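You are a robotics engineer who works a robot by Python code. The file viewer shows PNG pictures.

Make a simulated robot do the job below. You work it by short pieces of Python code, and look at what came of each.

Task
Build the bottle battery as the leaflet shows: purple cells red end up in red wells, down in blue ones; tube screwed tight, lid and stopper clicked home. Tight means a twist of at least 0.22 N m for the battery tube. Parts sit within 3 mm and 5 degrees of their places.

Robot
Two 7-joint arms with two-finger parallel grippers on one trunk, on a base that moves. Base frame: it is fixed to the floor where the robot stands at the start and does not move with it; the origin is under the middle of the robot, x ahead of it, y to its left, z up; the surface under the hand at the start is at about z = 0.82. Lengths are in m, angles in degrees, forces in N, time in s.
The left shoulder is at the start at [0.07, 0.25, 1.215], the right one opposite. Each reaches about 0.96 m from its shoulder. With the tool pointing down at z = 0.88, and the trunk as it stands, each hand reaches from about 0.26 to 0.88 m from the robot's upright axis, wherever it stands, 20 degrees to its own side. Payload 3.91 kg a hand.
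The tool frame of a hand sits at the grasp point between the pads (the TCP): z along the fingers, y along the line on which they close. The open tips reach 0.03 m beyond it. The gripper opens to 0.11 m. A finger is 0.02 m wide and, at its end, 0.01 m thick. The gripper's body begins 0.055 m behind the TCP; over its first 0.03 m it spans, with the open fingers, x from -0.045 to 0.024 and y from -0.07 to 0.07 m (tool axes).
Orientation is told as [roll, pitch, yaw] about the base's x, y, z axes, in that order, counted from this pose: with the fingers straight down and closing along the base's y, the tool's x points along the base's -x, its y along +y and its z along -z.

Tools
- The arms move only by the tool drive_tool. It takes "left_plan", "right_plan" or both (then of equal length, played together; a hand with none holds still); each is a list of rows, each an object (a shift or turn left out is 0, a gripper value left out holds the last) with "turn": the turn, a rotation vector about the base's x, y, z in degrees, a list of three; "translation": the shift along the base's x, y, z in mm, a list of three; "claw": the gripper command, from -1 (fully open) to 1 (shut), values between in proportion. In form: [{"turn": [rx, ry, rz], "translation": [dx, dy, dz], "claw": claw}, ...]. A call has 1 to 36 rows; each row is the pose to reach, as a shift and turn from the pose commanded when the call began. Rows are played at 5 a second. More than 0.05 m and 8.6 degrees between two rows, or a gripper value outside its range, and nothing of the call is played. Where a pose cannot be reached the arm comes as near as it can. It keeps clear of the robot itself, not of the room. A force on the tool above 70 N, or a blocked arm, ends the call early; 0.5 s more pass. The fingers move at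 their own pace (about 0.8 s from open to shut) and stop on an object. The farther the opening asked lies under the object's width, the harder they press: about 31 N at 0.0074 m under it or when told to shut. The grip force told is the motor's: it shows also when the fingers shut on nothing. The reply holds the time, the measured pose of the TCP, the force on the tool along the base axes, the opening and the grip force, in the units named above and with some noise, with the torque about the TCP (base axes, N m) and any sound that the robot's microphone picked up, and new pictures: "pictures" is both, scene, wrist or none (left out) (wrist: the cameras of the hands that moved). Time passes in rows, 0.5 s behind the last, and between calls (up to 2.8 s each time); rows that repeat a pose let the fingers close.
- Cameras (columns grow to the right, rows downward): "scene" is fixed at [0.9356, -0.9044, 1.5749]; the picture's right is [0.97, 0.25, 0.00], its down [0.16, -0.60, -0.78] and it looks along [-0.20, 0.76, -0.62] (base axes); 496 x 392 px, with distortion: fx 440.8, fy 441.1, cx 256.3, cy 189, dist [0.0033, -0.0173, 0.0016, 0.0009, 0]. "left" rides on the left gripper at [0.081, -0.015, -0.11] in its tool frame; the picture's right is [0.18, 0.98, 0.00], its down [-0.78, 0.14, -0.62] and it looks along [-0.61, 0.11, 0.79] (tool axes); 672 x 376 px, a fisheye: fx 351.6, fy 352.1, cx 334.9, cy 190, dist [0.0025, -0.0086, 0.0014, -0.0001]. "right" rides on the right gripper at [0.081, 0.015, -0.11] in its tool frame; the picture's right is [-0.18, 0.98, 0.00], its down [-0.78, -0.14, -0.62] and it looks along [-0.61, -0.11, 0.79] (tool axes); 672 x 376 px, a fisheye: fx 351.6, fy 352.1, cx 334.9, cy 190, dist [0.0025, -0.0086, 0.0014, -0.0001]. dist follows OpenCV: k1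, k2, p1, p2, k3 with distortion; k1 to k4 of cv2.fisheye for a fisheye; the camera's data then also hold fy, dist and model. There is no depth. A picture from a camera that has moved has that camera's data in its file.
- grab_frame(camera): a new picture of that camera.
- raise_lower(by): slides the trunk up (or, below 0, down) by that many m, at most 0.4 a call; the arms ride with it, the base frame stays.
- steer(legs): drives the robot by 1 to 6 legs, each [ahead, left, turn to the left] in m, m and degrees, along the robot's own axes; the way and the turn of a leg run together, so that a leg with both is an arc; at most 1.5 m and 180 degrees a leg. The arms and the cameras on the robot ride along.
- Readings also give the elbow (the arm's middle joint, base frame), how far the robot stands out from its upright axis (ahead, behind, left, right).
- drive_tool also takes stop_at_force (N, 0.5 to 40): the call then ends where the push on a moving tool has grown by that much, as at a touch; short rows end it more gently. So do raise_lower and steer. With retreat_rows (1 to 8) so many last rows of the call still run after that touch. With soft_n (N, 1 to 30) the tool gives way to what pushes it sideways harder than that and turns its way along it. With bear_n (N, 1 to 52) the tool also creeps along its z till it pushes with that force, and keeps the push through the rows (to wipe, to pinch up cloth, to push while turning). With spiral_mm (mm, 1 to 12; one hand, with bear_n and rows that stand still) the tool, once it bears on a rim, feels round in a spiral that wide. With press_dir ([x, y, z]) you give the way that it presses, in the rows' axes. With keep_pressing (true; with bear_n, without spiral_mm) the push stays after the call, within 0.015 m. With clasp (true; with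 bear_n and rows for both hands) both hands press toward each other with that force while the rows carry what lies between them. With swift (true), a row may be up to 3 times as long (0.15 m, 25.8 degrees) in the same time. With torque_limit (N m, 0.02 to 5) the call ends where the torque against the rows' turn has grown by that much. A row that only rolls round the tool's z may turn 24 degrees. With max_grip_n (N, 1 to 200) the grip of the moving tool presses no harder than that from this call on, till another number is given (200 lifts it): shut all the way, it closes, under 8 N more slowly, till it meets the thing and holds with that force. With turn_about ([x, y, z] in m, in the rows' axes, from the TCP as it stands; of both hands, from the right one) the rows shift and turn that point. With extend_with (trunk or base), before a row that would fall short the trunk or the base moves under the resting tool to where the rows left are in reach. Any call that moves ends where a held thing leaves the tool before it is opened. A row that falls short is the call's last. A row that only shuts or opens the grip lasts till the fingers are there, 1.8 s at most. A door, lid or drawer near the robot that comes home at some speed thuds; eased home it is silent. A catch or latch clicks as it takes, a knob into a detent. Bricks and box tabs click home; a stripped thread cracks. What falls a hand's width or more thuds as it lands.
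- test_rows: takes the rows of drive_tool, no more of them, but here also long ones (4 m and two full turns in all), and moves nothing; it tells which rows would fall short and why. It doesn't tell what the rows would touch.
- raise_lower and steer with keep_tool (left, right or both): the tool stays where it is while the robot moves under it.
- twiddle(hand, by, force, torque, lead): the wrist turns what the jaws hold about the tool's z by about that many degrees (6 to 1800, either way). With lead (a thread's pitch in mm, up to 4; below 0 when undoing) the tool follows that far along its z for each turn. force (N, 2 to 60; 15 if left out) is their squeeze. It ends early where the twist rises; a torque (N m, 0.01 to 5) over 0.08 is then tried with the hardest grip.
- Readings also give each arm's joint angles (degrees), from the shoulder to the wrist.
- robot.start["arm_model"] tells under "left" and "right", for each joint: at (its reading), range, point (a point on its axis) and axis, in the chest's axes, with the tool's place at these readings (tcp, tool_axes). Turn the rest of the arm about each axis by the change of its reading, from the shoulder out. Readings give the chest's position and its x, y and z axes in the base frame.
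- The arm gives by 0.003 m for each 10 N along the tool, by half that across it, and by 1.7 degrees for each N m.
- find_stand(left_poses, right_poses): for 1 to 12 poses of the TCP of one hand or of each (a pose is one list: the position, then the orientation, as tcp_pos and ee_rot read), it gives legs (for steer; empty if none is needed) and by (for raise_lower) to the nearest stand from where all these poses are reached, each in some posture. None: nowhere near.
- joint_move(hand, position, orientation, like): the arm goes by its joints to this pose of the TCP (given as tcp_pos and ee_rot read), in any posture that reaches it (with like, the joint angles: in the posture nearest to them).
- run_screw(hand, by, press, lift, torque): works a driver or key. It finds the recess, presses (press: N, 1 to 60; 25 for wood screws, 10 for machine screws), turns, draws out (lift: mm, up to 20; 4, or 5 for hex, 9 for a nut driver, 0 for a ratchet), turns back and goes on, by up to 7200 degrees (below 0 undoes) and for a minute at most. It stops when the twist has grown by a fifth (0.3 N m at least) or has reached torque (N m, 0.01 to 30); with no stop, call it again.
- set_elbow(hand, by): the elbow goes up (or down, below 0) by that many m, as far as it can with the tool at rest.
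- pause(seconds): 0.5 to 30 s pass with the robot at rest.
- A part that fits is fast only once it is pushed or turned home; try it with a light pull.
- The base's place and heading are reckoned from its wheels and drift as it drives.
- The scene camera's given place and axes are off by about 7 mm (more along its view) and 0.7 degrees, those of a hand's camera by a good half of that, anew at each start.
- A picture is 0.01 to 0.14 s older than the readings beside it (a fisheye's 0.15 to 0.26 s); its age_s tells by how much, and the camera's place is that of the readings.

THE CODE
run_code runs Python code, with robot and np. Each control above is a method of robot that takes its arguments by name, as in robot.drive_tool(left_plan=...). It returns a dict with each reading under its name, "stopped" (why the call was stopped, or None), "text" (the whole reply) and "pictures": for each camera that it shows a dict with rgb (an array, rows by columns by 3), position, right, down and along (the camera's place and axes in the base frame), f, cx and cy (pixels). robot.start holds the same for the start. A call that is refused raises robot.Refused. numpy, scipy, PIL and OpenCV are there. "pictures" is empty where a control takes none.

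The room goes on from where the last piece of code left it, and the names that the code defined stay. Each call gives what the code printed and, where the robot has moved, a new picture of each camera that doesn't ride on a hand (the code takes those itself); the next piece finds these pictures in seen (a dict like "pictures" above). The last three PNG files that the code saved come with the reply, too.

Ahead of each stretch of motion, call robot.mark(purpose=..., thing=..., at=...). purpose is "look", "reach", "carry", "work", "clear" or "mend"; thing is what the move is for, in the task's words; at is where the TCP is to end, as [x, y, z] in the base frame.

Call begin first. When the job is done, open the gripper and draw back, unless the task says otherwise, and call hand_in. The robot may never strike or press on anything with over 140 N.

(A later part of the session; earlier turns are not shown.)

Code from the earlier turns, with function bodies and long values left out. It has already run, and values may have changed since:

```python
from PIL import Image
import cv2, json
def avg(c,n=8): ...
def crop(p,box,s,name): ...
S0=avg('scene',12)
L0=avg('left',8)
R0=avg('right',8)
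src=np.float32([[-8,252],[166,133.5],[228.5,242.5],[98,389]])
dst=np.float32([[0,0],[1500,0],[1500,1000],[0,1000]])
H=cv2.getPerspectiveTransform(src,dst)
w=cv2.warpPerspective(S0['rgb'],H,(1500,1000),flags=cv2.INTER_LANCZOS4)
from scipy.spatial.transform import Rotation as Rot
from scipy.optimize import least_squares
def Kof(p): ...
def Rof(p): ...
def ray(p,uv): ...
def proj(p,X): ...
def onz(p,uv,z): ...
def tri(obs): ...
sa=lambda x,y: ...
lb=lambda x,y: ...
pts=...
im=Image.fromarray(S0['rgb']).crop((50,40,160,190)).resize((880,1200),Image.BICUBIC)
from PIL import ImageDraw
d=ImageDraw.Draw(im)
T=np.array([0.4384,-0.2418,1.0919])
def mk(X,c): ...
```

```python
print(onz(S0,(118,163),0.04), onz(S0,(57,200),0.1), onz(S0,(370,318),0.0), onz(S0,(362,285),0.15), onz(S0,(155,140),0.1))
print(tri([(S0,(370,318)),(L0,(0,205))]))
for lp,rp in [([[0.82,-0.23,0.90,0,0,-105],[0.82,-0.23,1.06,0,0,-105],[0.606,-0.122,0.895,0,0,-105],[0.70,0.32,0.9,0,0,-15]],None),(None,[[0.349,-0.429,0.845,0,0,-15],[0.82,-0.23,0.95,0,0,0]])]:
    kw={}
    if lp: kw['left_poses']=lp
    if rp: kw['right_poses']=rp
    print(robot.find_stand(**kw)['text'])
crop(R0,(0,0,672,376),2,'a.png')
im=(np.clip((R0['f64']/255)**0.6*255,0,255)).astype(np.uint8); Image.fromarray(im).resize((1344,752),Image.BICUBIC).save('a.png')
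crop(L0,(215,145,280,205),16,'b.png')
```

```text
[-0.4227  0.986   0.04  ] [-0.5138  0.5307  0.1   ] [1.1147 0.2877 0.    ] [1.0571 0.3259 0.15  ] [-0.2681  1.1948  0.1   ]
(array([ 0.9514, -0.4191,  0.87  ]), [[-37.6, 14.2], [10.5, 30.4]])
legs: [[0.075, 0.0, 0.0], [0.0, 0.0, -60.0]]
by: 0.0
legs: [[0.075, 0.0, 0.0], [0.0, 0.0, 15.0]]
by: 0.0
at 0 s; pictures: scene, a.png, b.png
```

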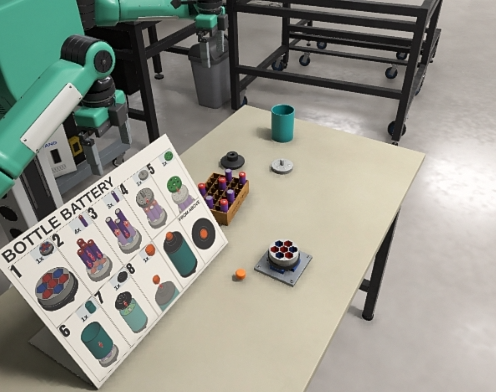

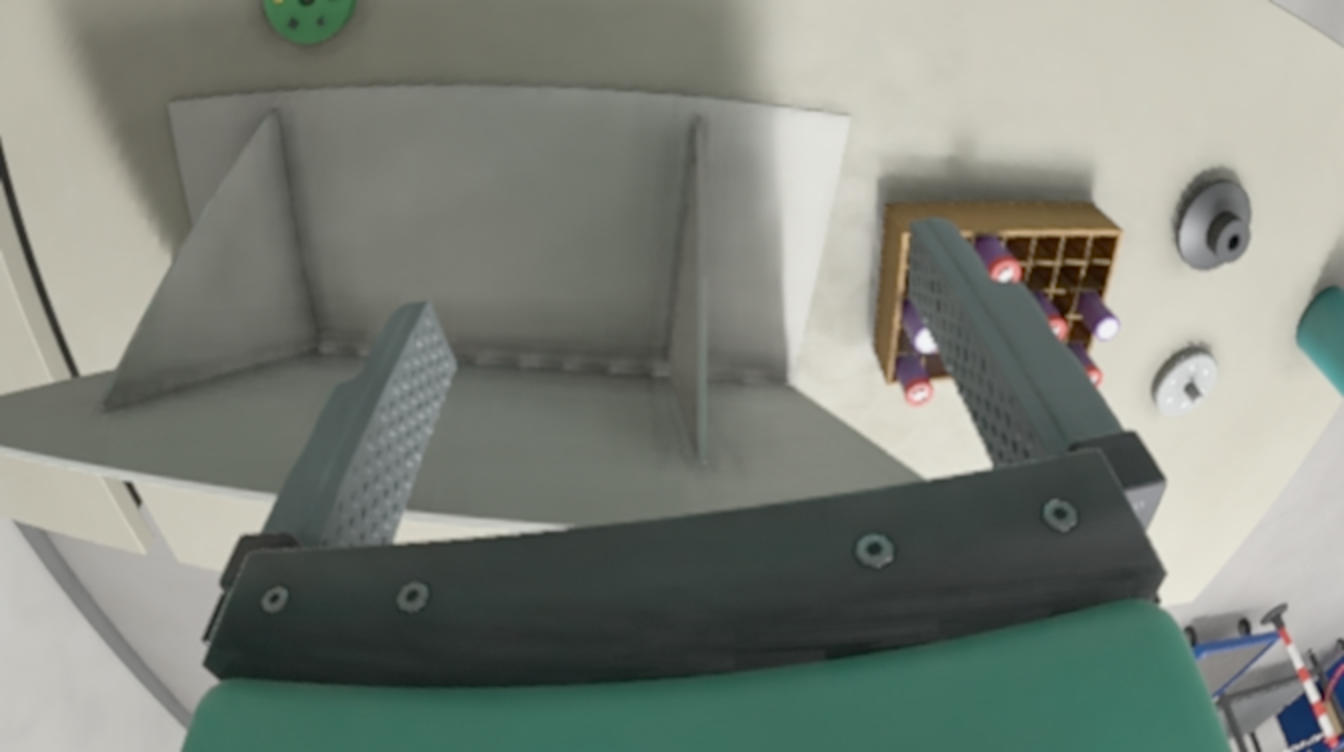

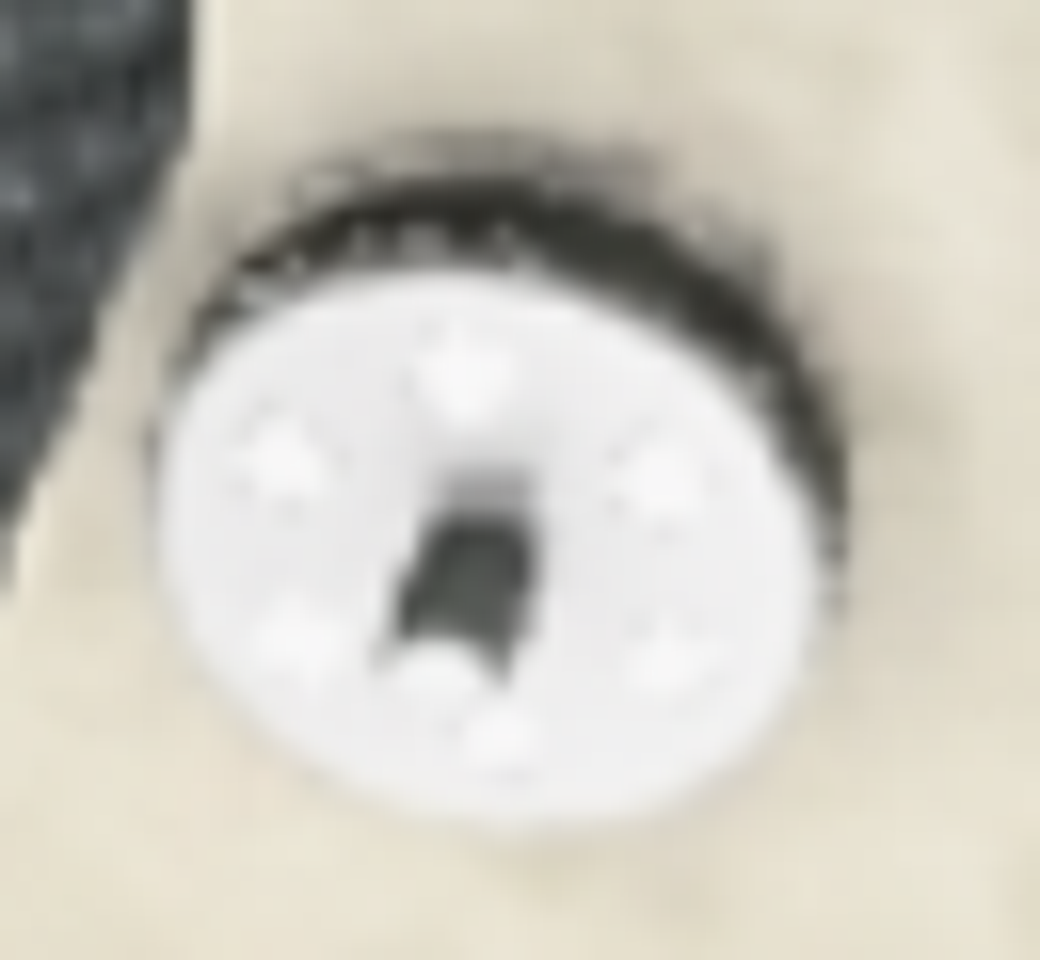

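```python
r=robot.grab_frame(camera='left'); print(r['text']); print(r.keys())
def brief(r,h='left'):
    print('t',r.get('time'),'stop',r.get('stopped'),'|',h,r[h+'_tcp_pos'],r[h+'_ee_rot'],'F',r[h+'_contact_force'],'M',r[h+'_moment'],'open',r[h+'_opening'],'grip',r[h+'_finger_force'],'q',r[h+'_joint angles'],'elb',r[h+'_elbow'])
    for l in r['text'].split('\n'):
        if not any(l.startswith(s) for s in('time','left_','right_','trunk','robot x','stands','chest','at ')): print('   >>',l)
robot.mark(purpose='reach',thing='purple cells',at=[0.667,0.023,1.206])
r=robot.raise_lower(by=0.08); brief(r)
L1=avg('left',4); R1=avg('right',4)
r=robot.steer(legs=[[0.131,-0.063,-15.3]]); print(r['text'])
L2=avg('left',6); R2=avg('right',6); S2=avg('scene',6)
crop(L2,(0,0,672,376),2,'a.png'); crop(R2,(0,0,672,376),2,'b.png')
```

```text
taken
dict_keys(['stopped', 'text', 'taken', 'pictures'])
t 1.5 stop None | left [0.4973, 0.2382, 1.2043] [0.0, 0.1, 0.0] F [0.8, 0.2, 0.0] M [0.01, 0.01, -0.02] open 0.1099 grip 0.1 q [75.9, 48.3, -55.7, 117.4, 92.3, -115.2, 66.9] elb [0.344, 0.5378, 1.2361]
time: 6.5
left_tcp_pos: [0.608, 0.1062, 1.2054]
left_ee_rot: [0.0, 0.1, -9.8]
left_contact_force: [0.6, 1.0, 0.5]
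left_moment: [0.02, 0.02, 0.0]
left_opening: 0.1099
left_finger_force: 0.0
left_joint angles: [76.0, 48.3, -55.7, 117.5, 92.5, -115.3, 67.0]
left_elbow: [0.5071, 0.4241, 1.2401]
right_tcp_pos: [0.4705, -0.3575, 1.1713]
right_ee_rot: [0.0, 0.1, -9.7]
right_contact_force: [0.4, 0.3, -0.6]
right_moment: [0.03, 0.01, 0.0]
right_opening: 0.11
right_finger_force: 0.0
right_joint angles: [67.1, 51.8, -50.5, 128.6, -88.2, 115.0, -107.7]
right_elbow: [0.2957, -0.6465, 1.2071]
trunk travel left (down, up): [-0.731, 0.209]
robot x, y, heading: [0.0784, -0.043, -9.6]
stands out: [0.549, 0.29, 0.62, 0.636]
chest position: [0.0825, -0.045, 1.2957]
chest axes: [[0.9857, -0.1683, -0.0036], [0.1683, 0.9857, 0.0001], [0.0035, -0.0007, 1.0]]
stops so far: 1
stopped in leg 1: the robot was blocked (the scanner: something stands in the base's way); the commanded pose is now the measured one
at 6 s; pictures: scene, a.png, b.png
```

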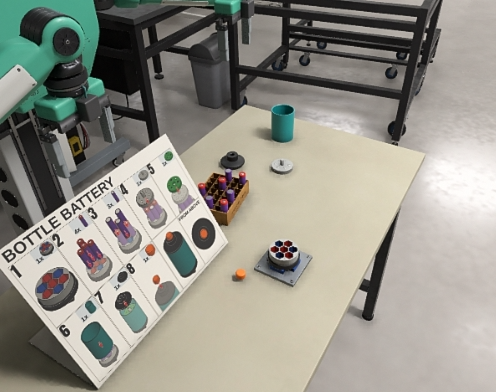

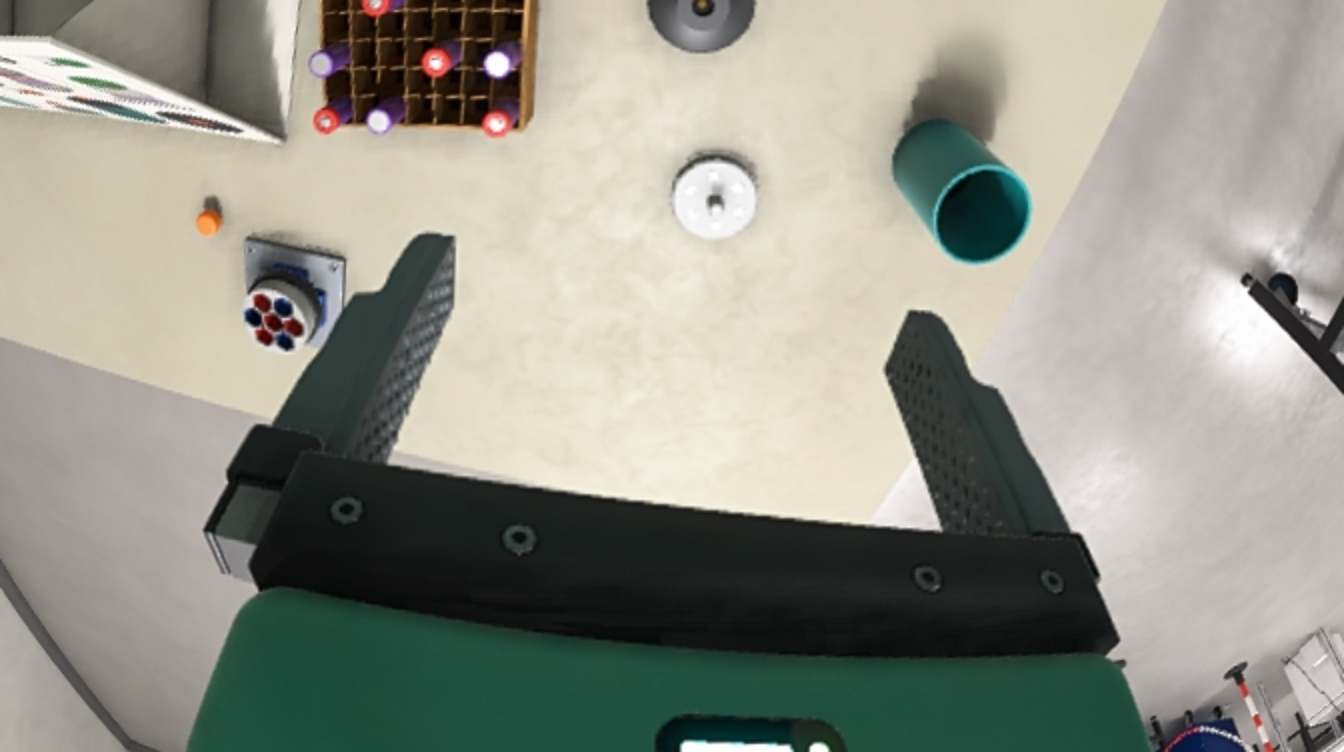

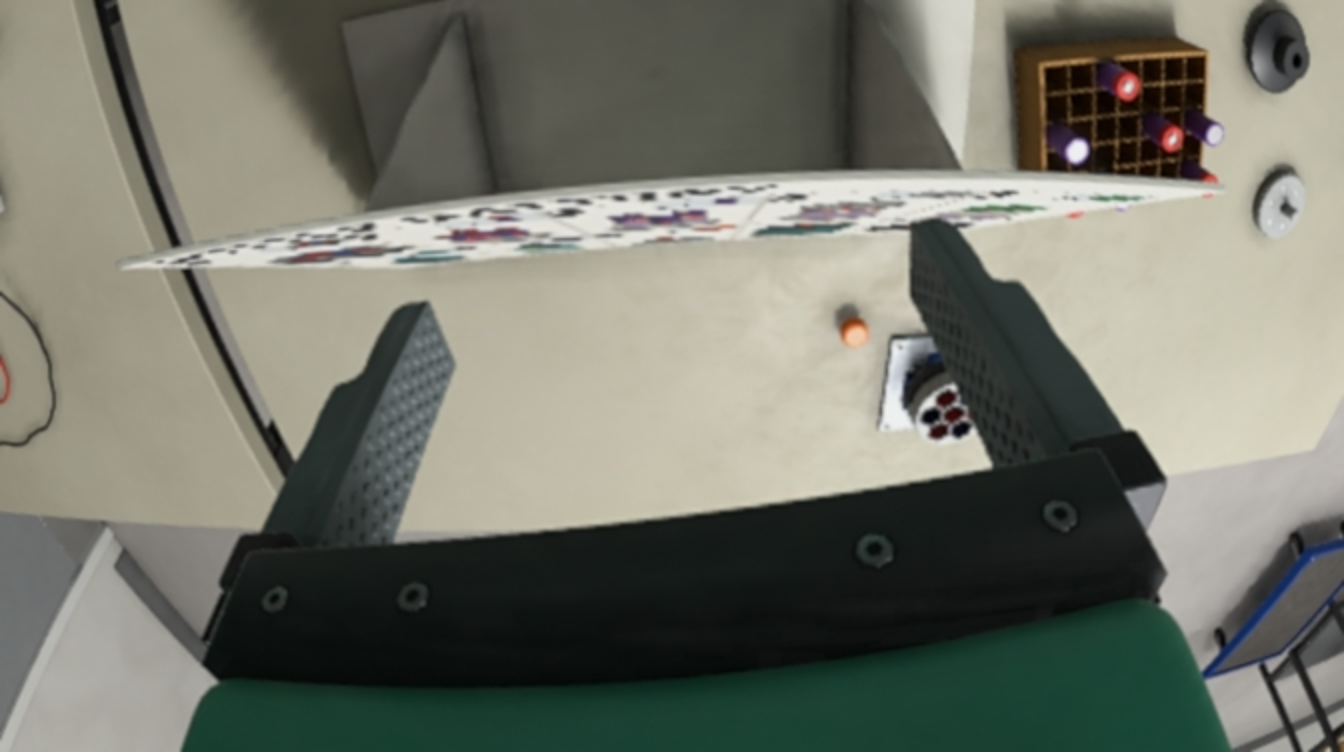

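```python
LAST=r
R0T=np.diag([-1.,1,-1])
def Rtool(rpy): return Rot.from_euler('xyz',rpy,degrees=True).as_matrix()@R0T
def rpy_of(R): return Rot.from_matrix(R@R0T).as_euler('xyz',degrees=True)
def pose(h,r=None):
    r=r or LAST
    return np.array(r[h+'_tcp_pos'],float),Rtool(r[h+'_ee_rot'])
def row(p0,Ra,p,R,claw=None):
    d={'translation':((np.array(p)-p0)*1000).round(2).tolist(),'turn':Rot.from_matrix(R@Ra.T).as_rotvec(degrees=True).round(3).tolist()}
    if claw is not None: d['claw']=float(claw)
    return d
def Rz(a): return Rot.from_euler('z',a,degrees=True).as_matrix()
U=np.array([0.9646,-0.2639,0]);N=np.array([0.2639,0.9646,0])
cur=np.array([0.0784,-0.043,0]);hc=-9.6
new=0.083*U-0.17*N;hn=-21
def asif(X,yaw): return cur+Rz(hc-hn)@(np.array(X)-new), Rtool([0,0,yaw+hc-hn])
pl,Rl=pose('left');pr,Rr=pose('right')
def t(wps,rsh=None):
    rows=[row(pl,Rl,*asif(X,y)) for X,y in wps]
    kw={'left_plan':rows}
    if rsh is not None: kw['right_plan']=[{'translation':rsh}]*len(rows)
    print(robot.test_rows(**kw)['text']); print()
t([([0.61,-0.06,1.0],-105),([0.606,-0.122,0.895],-105),([0.64,-0.1,1.0],-105),([0.84,-0.24,1.0],-105),([0.84,-0.24,0.9],-105),([0.84,-0.24,0.9],-167),([0.82,-0.23,1.08],-45),([0.70,0.32,1.05],-15),([0.70,0.32,0.9],-15)])
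t([([0.55,-0.1,1.15],-45),([0.36,-0.40,1.15],-45),([0.349,-0.429,0.845],-45)],[-120,-200,0])
t([([0.55,-0.1,1.15],-20),([0.36,-0.40,1.15],-20),([0.349,-0.429,0.845],-20)],[-120,-200,0])
ps=[robot.grab_frame(camera='left')['pictures']['left'] for i in range(4)]
for p in ps: print(p['position'],p['along'],p['right'])
```

```text
every row is in reach

every row is in reach

every row is in reach

[0.5266 0.1053 1.3171] [ 0.6147  0.0074 -0.7887] [-0.0106  0.9999  0.0011]
[0.5266 0.1053 1.3171] [ 0.6147  0.0074 -0.7887] [-0.0106  0.9999  0.0011]
[0.5266 0.1053 1.3171] [ 0.6147  0.0074 -0.7887] [-0.0106  0.9999  0.0011]
[0.5266 0.1053 1.3171] [ 0.6147  0.0074 -0.7887] [-0.0106  0.9999  0.0011]
at 6 s; pictures: scene
```

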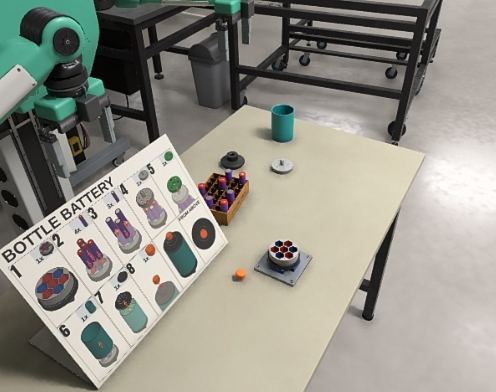

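```python
robot.mark(purpose='reach',thing='purple cells',at=[0.584,-0.144,1.205])
r=robot.steer(legs=[[-0.004,-0.149,-11.4]]); print(r['text']); LAST=r
L3=avg('left',6); R3=avg('right',6); S3=avg('scene',6)
crop(L3,(0,0,672,376),2,'a.png'); crop(R3,(0,0,672,376),2,'b.png')
```

```text
time: 8.3
left_tcp_pos: [0.5827, -0.1489, 1.2069]
left_ee_rot: [0.1, 0.1, -21.3]
left_contact_force: [-0.3, -0.3, 0.7]
left_moment: [0.02, 0.01, -0.01]
left_opening: 0.1099
left_finger_force: 0.1
left_joint angles: [76.0, 48.2, -55.7, 117.5, 92.5, -115.3, 67.0]
left_elbow: [0.5485, 0.1914, 1.239]
right_tcp_pos: [0.354, -0.576, 1.1717]
right_ee_rot: [0.0, 0.1, -21.3]
right_contact_force: [-0.6, -0.3, 0.9]
right_moment: [0.03, 0.0, -0.01]
right_opening: 0.11
right_finger_force: 0.1
right_joint angles: [67.1, 51.9, -50.5, 128.6, -88.2, 115.0, -107.7]
right_elbow: [0.1274, -0.8173, 1.2069]
trunk travel left (down, up): [-0.731, 0.209]
robot x, y, heading: [0.0285, -0.188, -21.0]
stands out: [0.549, 0.29, 0.618, 0.638]
chest position: [0.0388, -0.1918, 1.2955]
chest axes: [[0.932, -0.3624, -0.0034], [0.3624, 0.932, 0.0016], [0.0026, -0.0028, 1.0]]
stops so far: 1
at 8 s; pictures: scene, a.png, b.png
```

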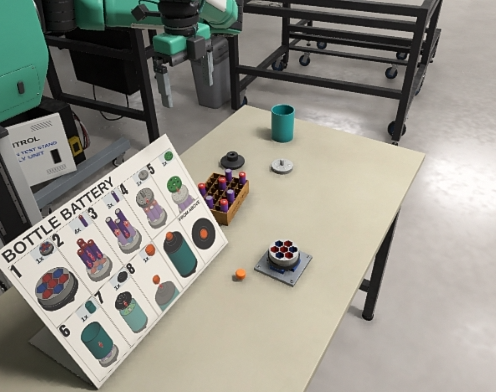

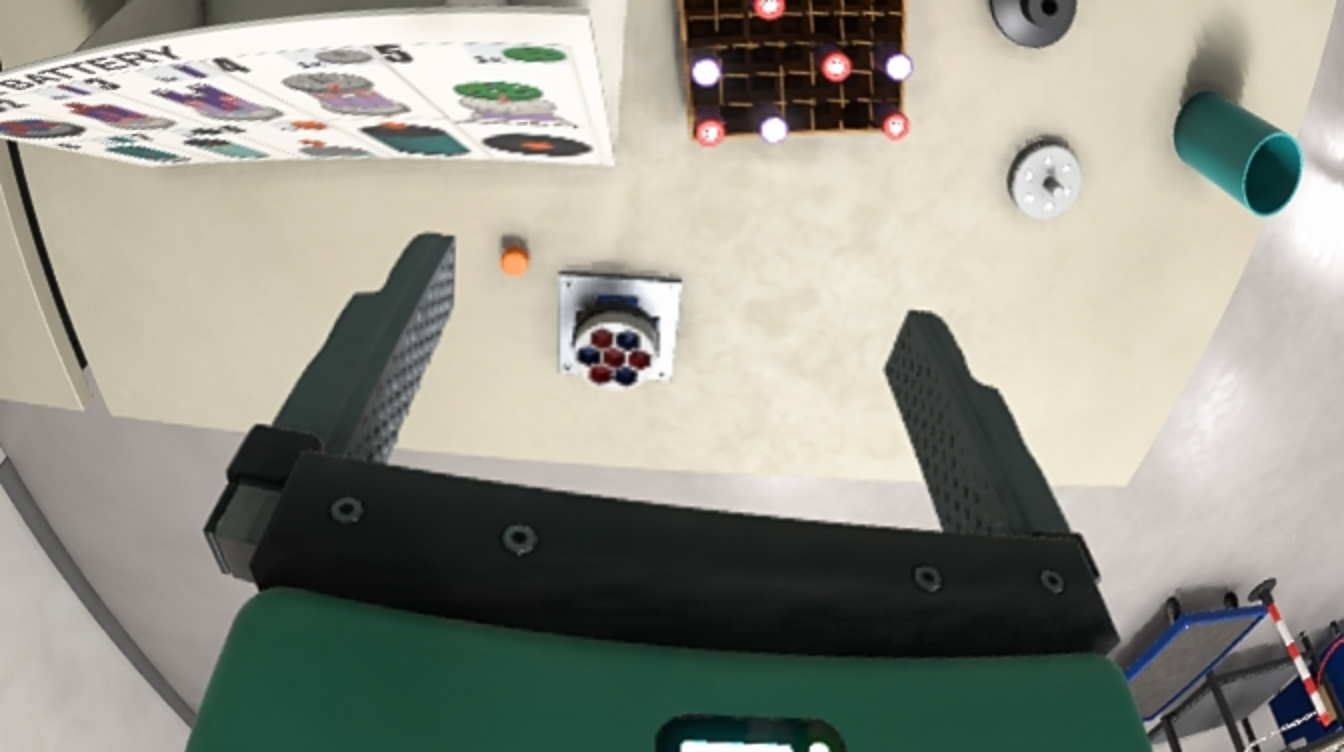

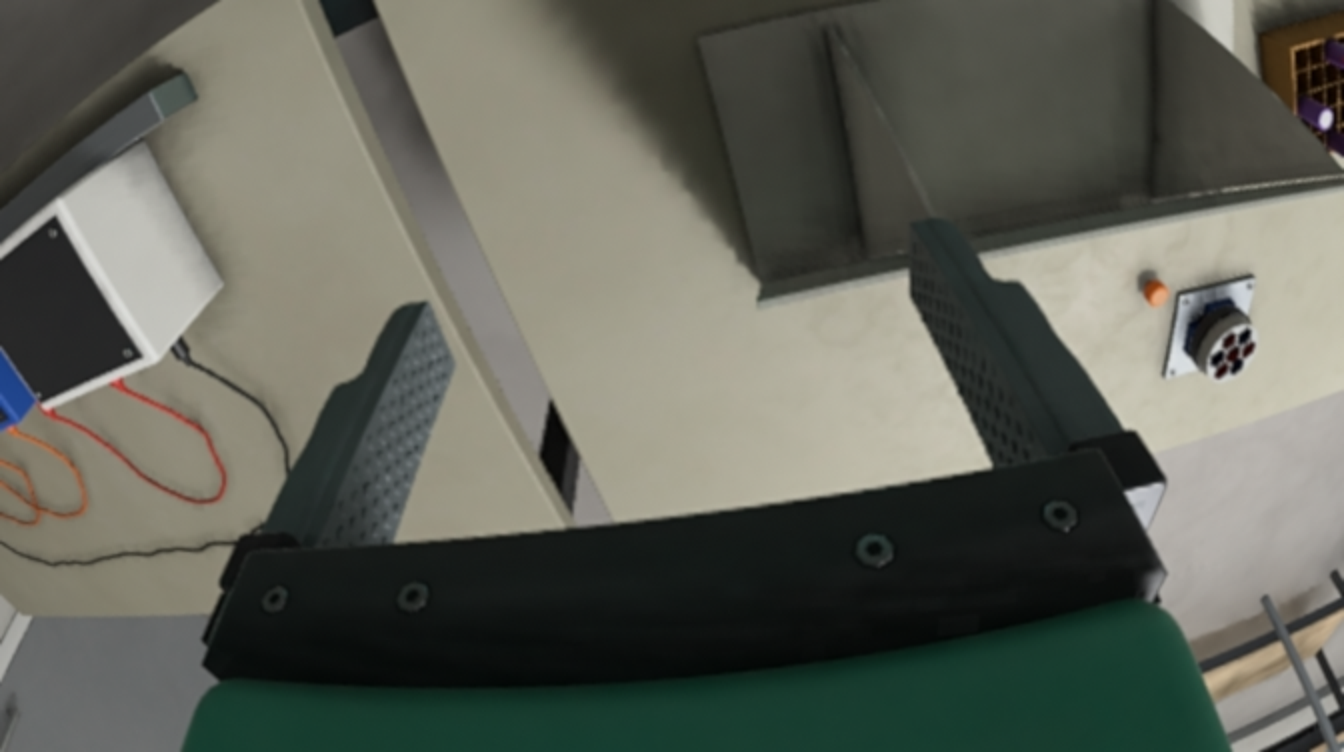

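```python
h2=lambda x,y:(x/2-.5,y/2-.5)
obs=[]
def add(view,name,uv): obs.append((view,name,np.array(uv,float)))
V={'S':S0,'L0':L0,'R0':R0,'L2':L2,'R2':R2,'L3':L3,'R3':R3}
for k,(a,b) in pts.items():
    if k=='tabcorner': continue
    add('S',k,a); add('L0',k,b)
for k,uv in {'cB_neg':(321,63),'cC_red':(326,121),'cD_neg':(379,121),'cE_red':(436,62),'cF_neg':(497,64),'cG_red':(497,123),'cA_red':(376,2),'lidtop':(703,6),'post':(716,209),'tubetop':(983,214),'stop':(208,223),'well':(274,323),'pl1':(252,251),'lt':(53,38),'lb':(283,141)}.items(): add('L2',k,h2(*uv))
for k,uv in {'cB_neg':(706,71),'cC_red':(710,132),'cD_neg':(774,130),'cE_red':(836,66),'cF_neg':(899,66),'cG_red':(897,125),'cA_red':(769,4),'lidtop':(1048,7),'post':(1058,188),'tubetop':(1272,173),'stop':(514,262),'well':(614,357),'pl1':(569,284),'pl2':(662,375),'lt':(588,13),'lb':(612,163)}.items(): add('L3',k,h2(*uv))
for k,uv in {'cB_neg':(1076,150),'cA_red':(1127,86),'cE_red':(1171,138),'cF_neg':(1212,133),'lidtop':(1296,60),'stop':(854,333),'well':(954,414),'lt':(1224,187),'lt2':(120,266)}.items(): add('R2',k,h2(*uv))
for k,uv in {'cA_red':(1005,270),'cC_red':(918,392),'cF_neg':(1106,326),'lidtop':(1233,241)}.items(): add('R0',k,h2(*uv))
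for k,uv in {'stop':(1156,294),'well':(1233,352),'pl1':(1184,298),'cB_neg':(1324,118)}.items(): add('R3',k,h2(*uv))
add('S','lt',(165.5,133.3)); add('S','lb',(228,242))
cnt={}
for v,k,uv in obs: cnt[k]=cnt.get(k,0)+1
names=[k for k in cnt if cnt[k]>1]
X0={k:tri([(V[v],uv) for v,kk,uv in obs if kk==k])[0] for k in names}
def corr(p,c):
    # c: 3 translation, 3 rotation in camera axes
    R=Rof(p); q=dict(p); Rn=R@Rot.from_rotvec(c[3:6]).as_matrix()
    q['position']=np.array(p['position'])+R@c[:3]; q['right'],q['down'],q['along']=Rn.T; return q
def shift(p,o,c0):
    q=dict(p); Rr=Rz(np.degrees(o[2])); q['position']=Rr@(p['position']-c0)+c0+[o[0],o[1],0]
    for k in('right','down','along'): q[k]=Rr@p[k]
    return q
def views(x):
    cs,cl,cr,o0,o2=x[0:6],x[6:12],x[12:18],x[18:21],x[21:24]; z=np.zeros(3)
    return {'S':shift(corr(S0,cs),o0,z),'L0':shift(corr(L0,cl),o0,z),'R0':shift(corr(R0,cr),o0,z),'L2':shift(corr(L2,cl),o2,z),'R2':shift(corr(R2,cr),o2,z),'L3':corr(L3,cl),'R3':corr(R3,cr)}
sig=np.r_[[.005,.005,.008],[.009]*3,[.0025]*3,[.005]*3,[.0025]*3,[.005]*3,[.005,.005,.007],[.004,.004,.005]]
def res(x):
    W=views(x); Xs=dict(zip(names,x[24:].reshape(-1,3)))
    e=[(proj(W[v],Xs[k])-uv)/0.5 for v,k,uv in obs if k in Xs]
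    return np.r_[np.concatenate(e),x[:24]/sig]
sol=least_squares(res,np.r_[np.zeros(24),np.concatenate([X0[k] for k in names])],loss='soft_l1',x_scale=.005)
print(np.sqrt(np.mean(sol.fun**2))); print(sol.x[:24].reshape(-1,3))
Xs=dict(zip(names,sol.x[24:].reshape(-1,3)))
for k in names: print(k,Xs[k],'u,n',round(Xs[k]@U,4),round(Xs[k]@N,4))
W=views(sol.x); CL=sol.x[6:12].copy(); CR=sol.x[12:18].copy(); SC=W['S']
print('green',onz(W['R0'],(154,0),0.82)); print('lt2',onz(W['R2'],h2(120,266),Xs['lt'][2]))
```

```text
0.773434855289082
[[-0.0003 -0.002  -0.0135]
 [ 0.0036 -0.0058  0.0008]
 [ 0.0007  0.0003 -0.003 ]
 [ 0.0045 -0.0009  0.0005]
 [-0.0002 -0.0009  0.0087]
 [-0.0036  0.0057  0.0074]
 [ 0.0013 -0.0014 -0.0114]
 [-0.0011 -0.0038 -0.004 ]]
cA_red [ 0.5631 -0.0837  0.8828] u,n 0.5653 0.0679
cB_neg [ 0.599  -0.1288  0.8828] u,n 0.6118 0.0338
cC_red [ 0.6399 -0.1333  0.8825] u,n 0.6524 0.0403
cD_neg [ 0.6442 -0.0925  0.8836] u,n 0.6458 0.0808
cE_red [ 0.6079 -0.0475  0.8826] u,n 0.5989 0.1146
cF_neg [ 0.6124 -0.0072  0.8829] u,n 0.5926 0.1546
cG_red [ 0.6525 -0.0108  0.8826] u,n 0.6322 0.1617
lidtop [0.5833 0.1215 0.8491] u,n 0.5306 0.2712
post [0.7316 0.135  0.8433] u,n 0.6701 0.3233
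tubetop [0.6968 0.3087 0.9132] u,n 0.5907 0.4817
stop [ 0.7296 -0.3025  0.8306] u,n 0.7836 -0.0992
well [ 0.8132 -0.2385  0.8634] u,n 0.8474 -0.0155
pl1 [ 0.7618 -0.2676  0.8228] u,n 0.8055 -0.057
pl2 [ 0.8673 -0.2105  0.8227] u,n 0.8922 0.0259
crate1 [0.6663 0.0003 0.8536] u,n 0.6426 0.1761
crate2 [0.5614 0.0104 0.8538] u,n 0.5388 0.1582
lt [ 0.5263 -0.1648  1.079 ] u,n 0.5511 -0.0201
lb [ 0.6692 -0.2091  0.8202] u,n 0.7006 -0.0251
green [ 0.3516 -0.4304  0.82  ]
lt2 [ 0.4096 -0.5681  1.079 ]
at 8 s; pictures: none, as the robot has not moved
```

```python
from scipy.spatial.transform import Slerp
def cl(w): return float(np.clip(1-2*w/0.11,-1,1))
def seg(wps,v=0.04,w=7.5,acc=0.012,blend=0.03,vend=None):
    """wps: list of (p,R,claw or None); first is the start. returns list of (p,R,claw) at 5 rows/s on a rounded, eased path"""
    Pn=np.array([x[0] for x in wps],float); n=len(Pn)
    sl=Slerp(np.arange(n),Rot.from_matrix([x[1] for x in wps]))
    cs=[x[2] for x in wps]
    L=np.linalg.norm(np.diff(Pn,axis=0),axis=1)
    bl=blend if hasattr(blend,'__len__') else [blend]*n
    ts=[];ps=[]
    lin=lambda t:np.array([np.interp(t,np.arange(n),Pn[:,k]) for k in range(3)])
    t0=0
    for i in range(1,n):
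        if i<n-1:
            a=i-min(bl[i]/max(L[i-1],1e-6),0.5 if i>1 else 0.9); b=i+min(bl[i]/max(L[i],1e-6),0.5 if i<n-2 else 0.9); a=max(a,t0)
        else: a=b=i
        for t in np.linspace(t0,a,60,endpoint=(i==n-1)): ts.append(t);ps.append(lin(t))
        if i<n-1:
            for s in np.linspace(0,1,40,endpoint=False):
                ts.append((1-s)**2*a+2*s*(1-s)*i+s*s*b); ps.append((1-s)**2*lin(a)+2*s*(1-s)*Pn[i]+s*s*lin(b))
        t0=b
    ts=np.clip(np.array(ts),0,n-1);ps=np.array(ps);Rs=sl(ts)
    ds=np.maximum(np.linalg.norm(np.diff(ps,axis=0),axis=1),np.degrees((Rs[1:]*Rs[:-1].inv()).magnitude())/w*v)+1e-9
    s=np.r_[0,np.cumsum(ds)]
    vv=np.minimum(v,np.minimum(np.sqrt(2*acc*s+1e-6),np.sqrt(2*acc*(s[-1]-s)+1e-6)))
    T=np.r_[0,np.cumsum(ds/((vv[1:]+vv[:-1])/2))]
    m=max(1,int(np.ceil(T[-1]))); out=[]
    for k in range(1,m+1):
        tt=T[-1]*k/m; t=np.interp(tt,T,ts); p=np.array([np.interp(tt,T,ps[:,j]) for j in range(3)])
        i=min(int(t),n-2); c=None
        if cs[i+1] is not None: c=cs[i+1] if cs[i] is None else cs[i]+(cs[i+1]-cs[i])*(t-i)
        out.append((p,sl(min(t,n-1)).as_matrix(),c))
    return out
LOG=[]
def rows_of(h,seq,start=None):
    p0,Ra=start or pose(h); return [row(p0,Ra,*x) for x in seq]
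def play(seq,h='left',start=None,test=True,**kw):
    global LAST
    rows=rows_of(h,seq,start)
    if test:
        t=robot.test_rows(**{h+'_plan':rows})['text']
        if 'every row is in reach' not in t: print('TEST:',t); raise RuntimeError('reach')
    r=robot.drive_tool(**{h+'_plan':rows},**kw); LAST=r; LOG.append(r)
    print(len(rows),'rows; err mm',((pose(h)[0]-seq[-1][0])*1000).round(1)); brief(r,h); return r
VIEWS={}
def shot(name,h='left',n=6,s=2,fn='a.png'):
    p=avg(h,n); p['tcp'],p['Rt']=pose(h); p['open']=LAST[h+'_opening']; VIEWS[name]=p
    if fn: crop(p,(0,0,672,376),s,fn)
    return p
L3['tcp'],L3['Rt']=pose('left'); VIEWS['L3']=L3
p0,Ra=pose('left'); E=Xs['cE_red']; RY=Rtool([0,0,-105])
hov=np.array([E[0],E[1],0.975])
robot.mark(purpose='reach',thing='purple cell, red end up',at=hov.tolist())
seq=seg([(p0,Ra,-1),([E[0],E[1]+0.005,1.13],Rtool([0,0,-85]),0),(hov,RY,cl(0.032))],blend=0.08)
r=play(seq)
p=shot('h1')
```

```text
16 rows; err mm [-1.2  2.4  1.2]
t 13.1 stop None | left [0.6067, -0.0451, 0.9762] [-0.4, -0.1, -104.9] F [-0.3, -0.3, -0.5] M [-0.01, -0.02, 0.03] open 0.0318 grip 0.0 q [64.5, 66.7, -80.6, 116.7, 75.0, -82.0, -33.5] elb [0.4694, 0.2978, 1.2268]
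   >> left joints allow a turn about the tool's z of: [140.0, -210.0]
   >> stops so far: 1
at 13 s; pictures: scene, a.png
```

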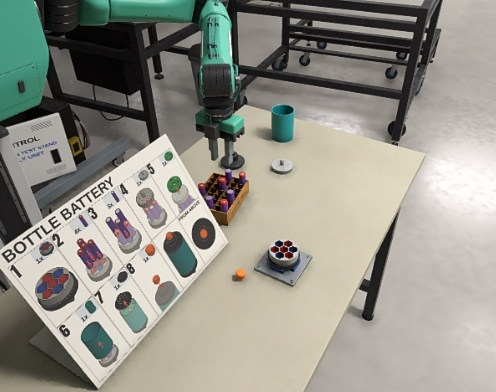

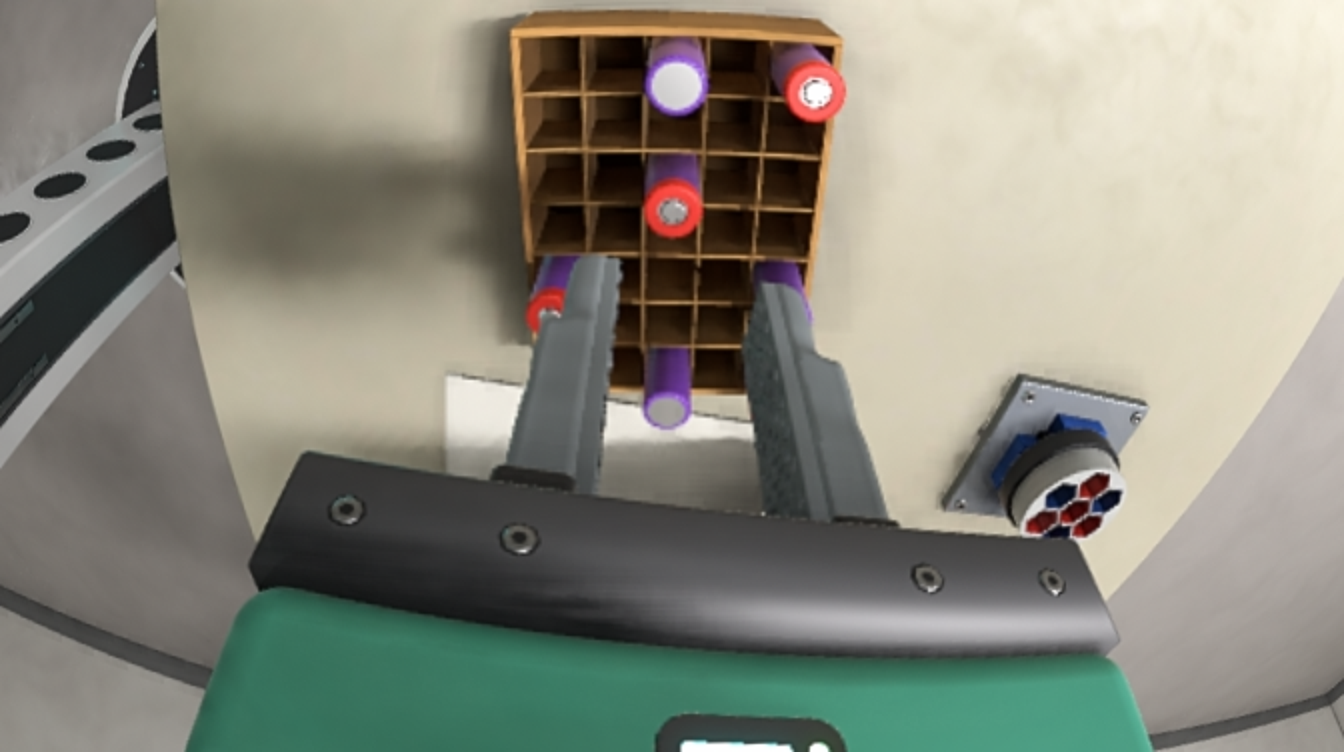

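```python
def over(p,box,s,fn,lines=(),dots=(),gamma=1.0):
    a=p['f64'] if 'f64' in p else p['rgb'].astype(float)
    a=(np.clip(a/255,0,1)**gamma*255).astype(np.uint8)
    im=Image.fromarray(a).crop(box); im=im.resize((int(im.width*s),int(im.height*s)),Image.BICUBIC); d=ImageDraw.Draw(im)
    f=lambda uv:((uv[0]+.5-box[0])*s,(uv[1]+.5-box[1])*s)
    for uv,c in lines: d.line([f(x) for x in uv],fill=c,width=1)
    for uv,c in dots:
        for x in np.atleast_2d(uv):
            x,y=f(x); d.ellipse([x-2,y-2,x+2,y+2],fill=c)
    if fn: im.save(fn)
    return im
def circ(c,r,n=60,R=None):
    a=np.linspace(0,2*np.pi,n); X=np.c_[np.cos(a),np.sin(a),0*a]*r
    return np.array(c)+(X if R is None else X@R.T)
MP=np.array([0.081,-0.015,-0.11])
# nominal mount from data
Rm=np.mean([VIEWS[k]['Rt'].T@Rof(VIEWS[k]) for k in VIEWS],0); u_,s_,vt_=np.linalg.svd(Rm); Rm=u_@vt_
for k in VIEWS: print(VIEWS[k]['Rt'].T@(VIEWS[k]['position']-VIEWS[k]['tcp']), Rot.from_matrix(Rm.T@VIEWS[k]['Rt'].T@Rof(VIEWS[k])).as_rotvec(degrees=True))
print(Rm)
def fing(p,c):
    q=corr(p,c); out=[]
    for s in(-1,1):
        w=p['open']/2*s
        for X in ([[.01,w,-.03],[.01,w,.03],[-.01,w,.03],[-.01,w,-.03]],[[.01,w,.03],[.01,w+.01*s,.03],[.01,w+.01*s,.01]]):
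            out.append((proj(q,p['tcp']+np.array(X)@p['Rt'].T),'yellow'))
    return out
p=VIEWS['h1']; q=corr(p,CL)
ln=fing(p,CL)+[(proj(q,circ(Xs[k],0.009)),'cyan') for k in Xs if k[0]=='c' and k[1]!='r']
over(p,(250,10,450,240),6,'a.png',ln)
L3['open']=0.1099
a=over(L3,(170,105,250,200),8,None,fing(L3,CL),gamma=.6); b=over(L3,(430,145,510,240),8,None,fing(L3,CL),gamma=.6)
im=Image.new('RGB',(1280,760)); im.paste(a,(0,0)); im.paste(b,(640,0)); im.save('b.png')
over(p,(465,180,585,280),10,'c.png',dots=[(proj(q,Xs[k]),'lime') for k in('well','pl1','pl2')])
```

```text
[ 0.0807 -0.0147 -0.1097] [ 0.0216 -0.0096 -0.0278]
[ 0.0806 -0.0147 -0.1108] [-0.0216  0.0096  0.0278]
[[ 0.1789 -0.7762 -0.6046]
 [ 0.9839  0.1406  0.1106]
 [-0.0009 -0.6147  0.7888]]
at 13 s; pictures: a.png, b.png, c.png
```

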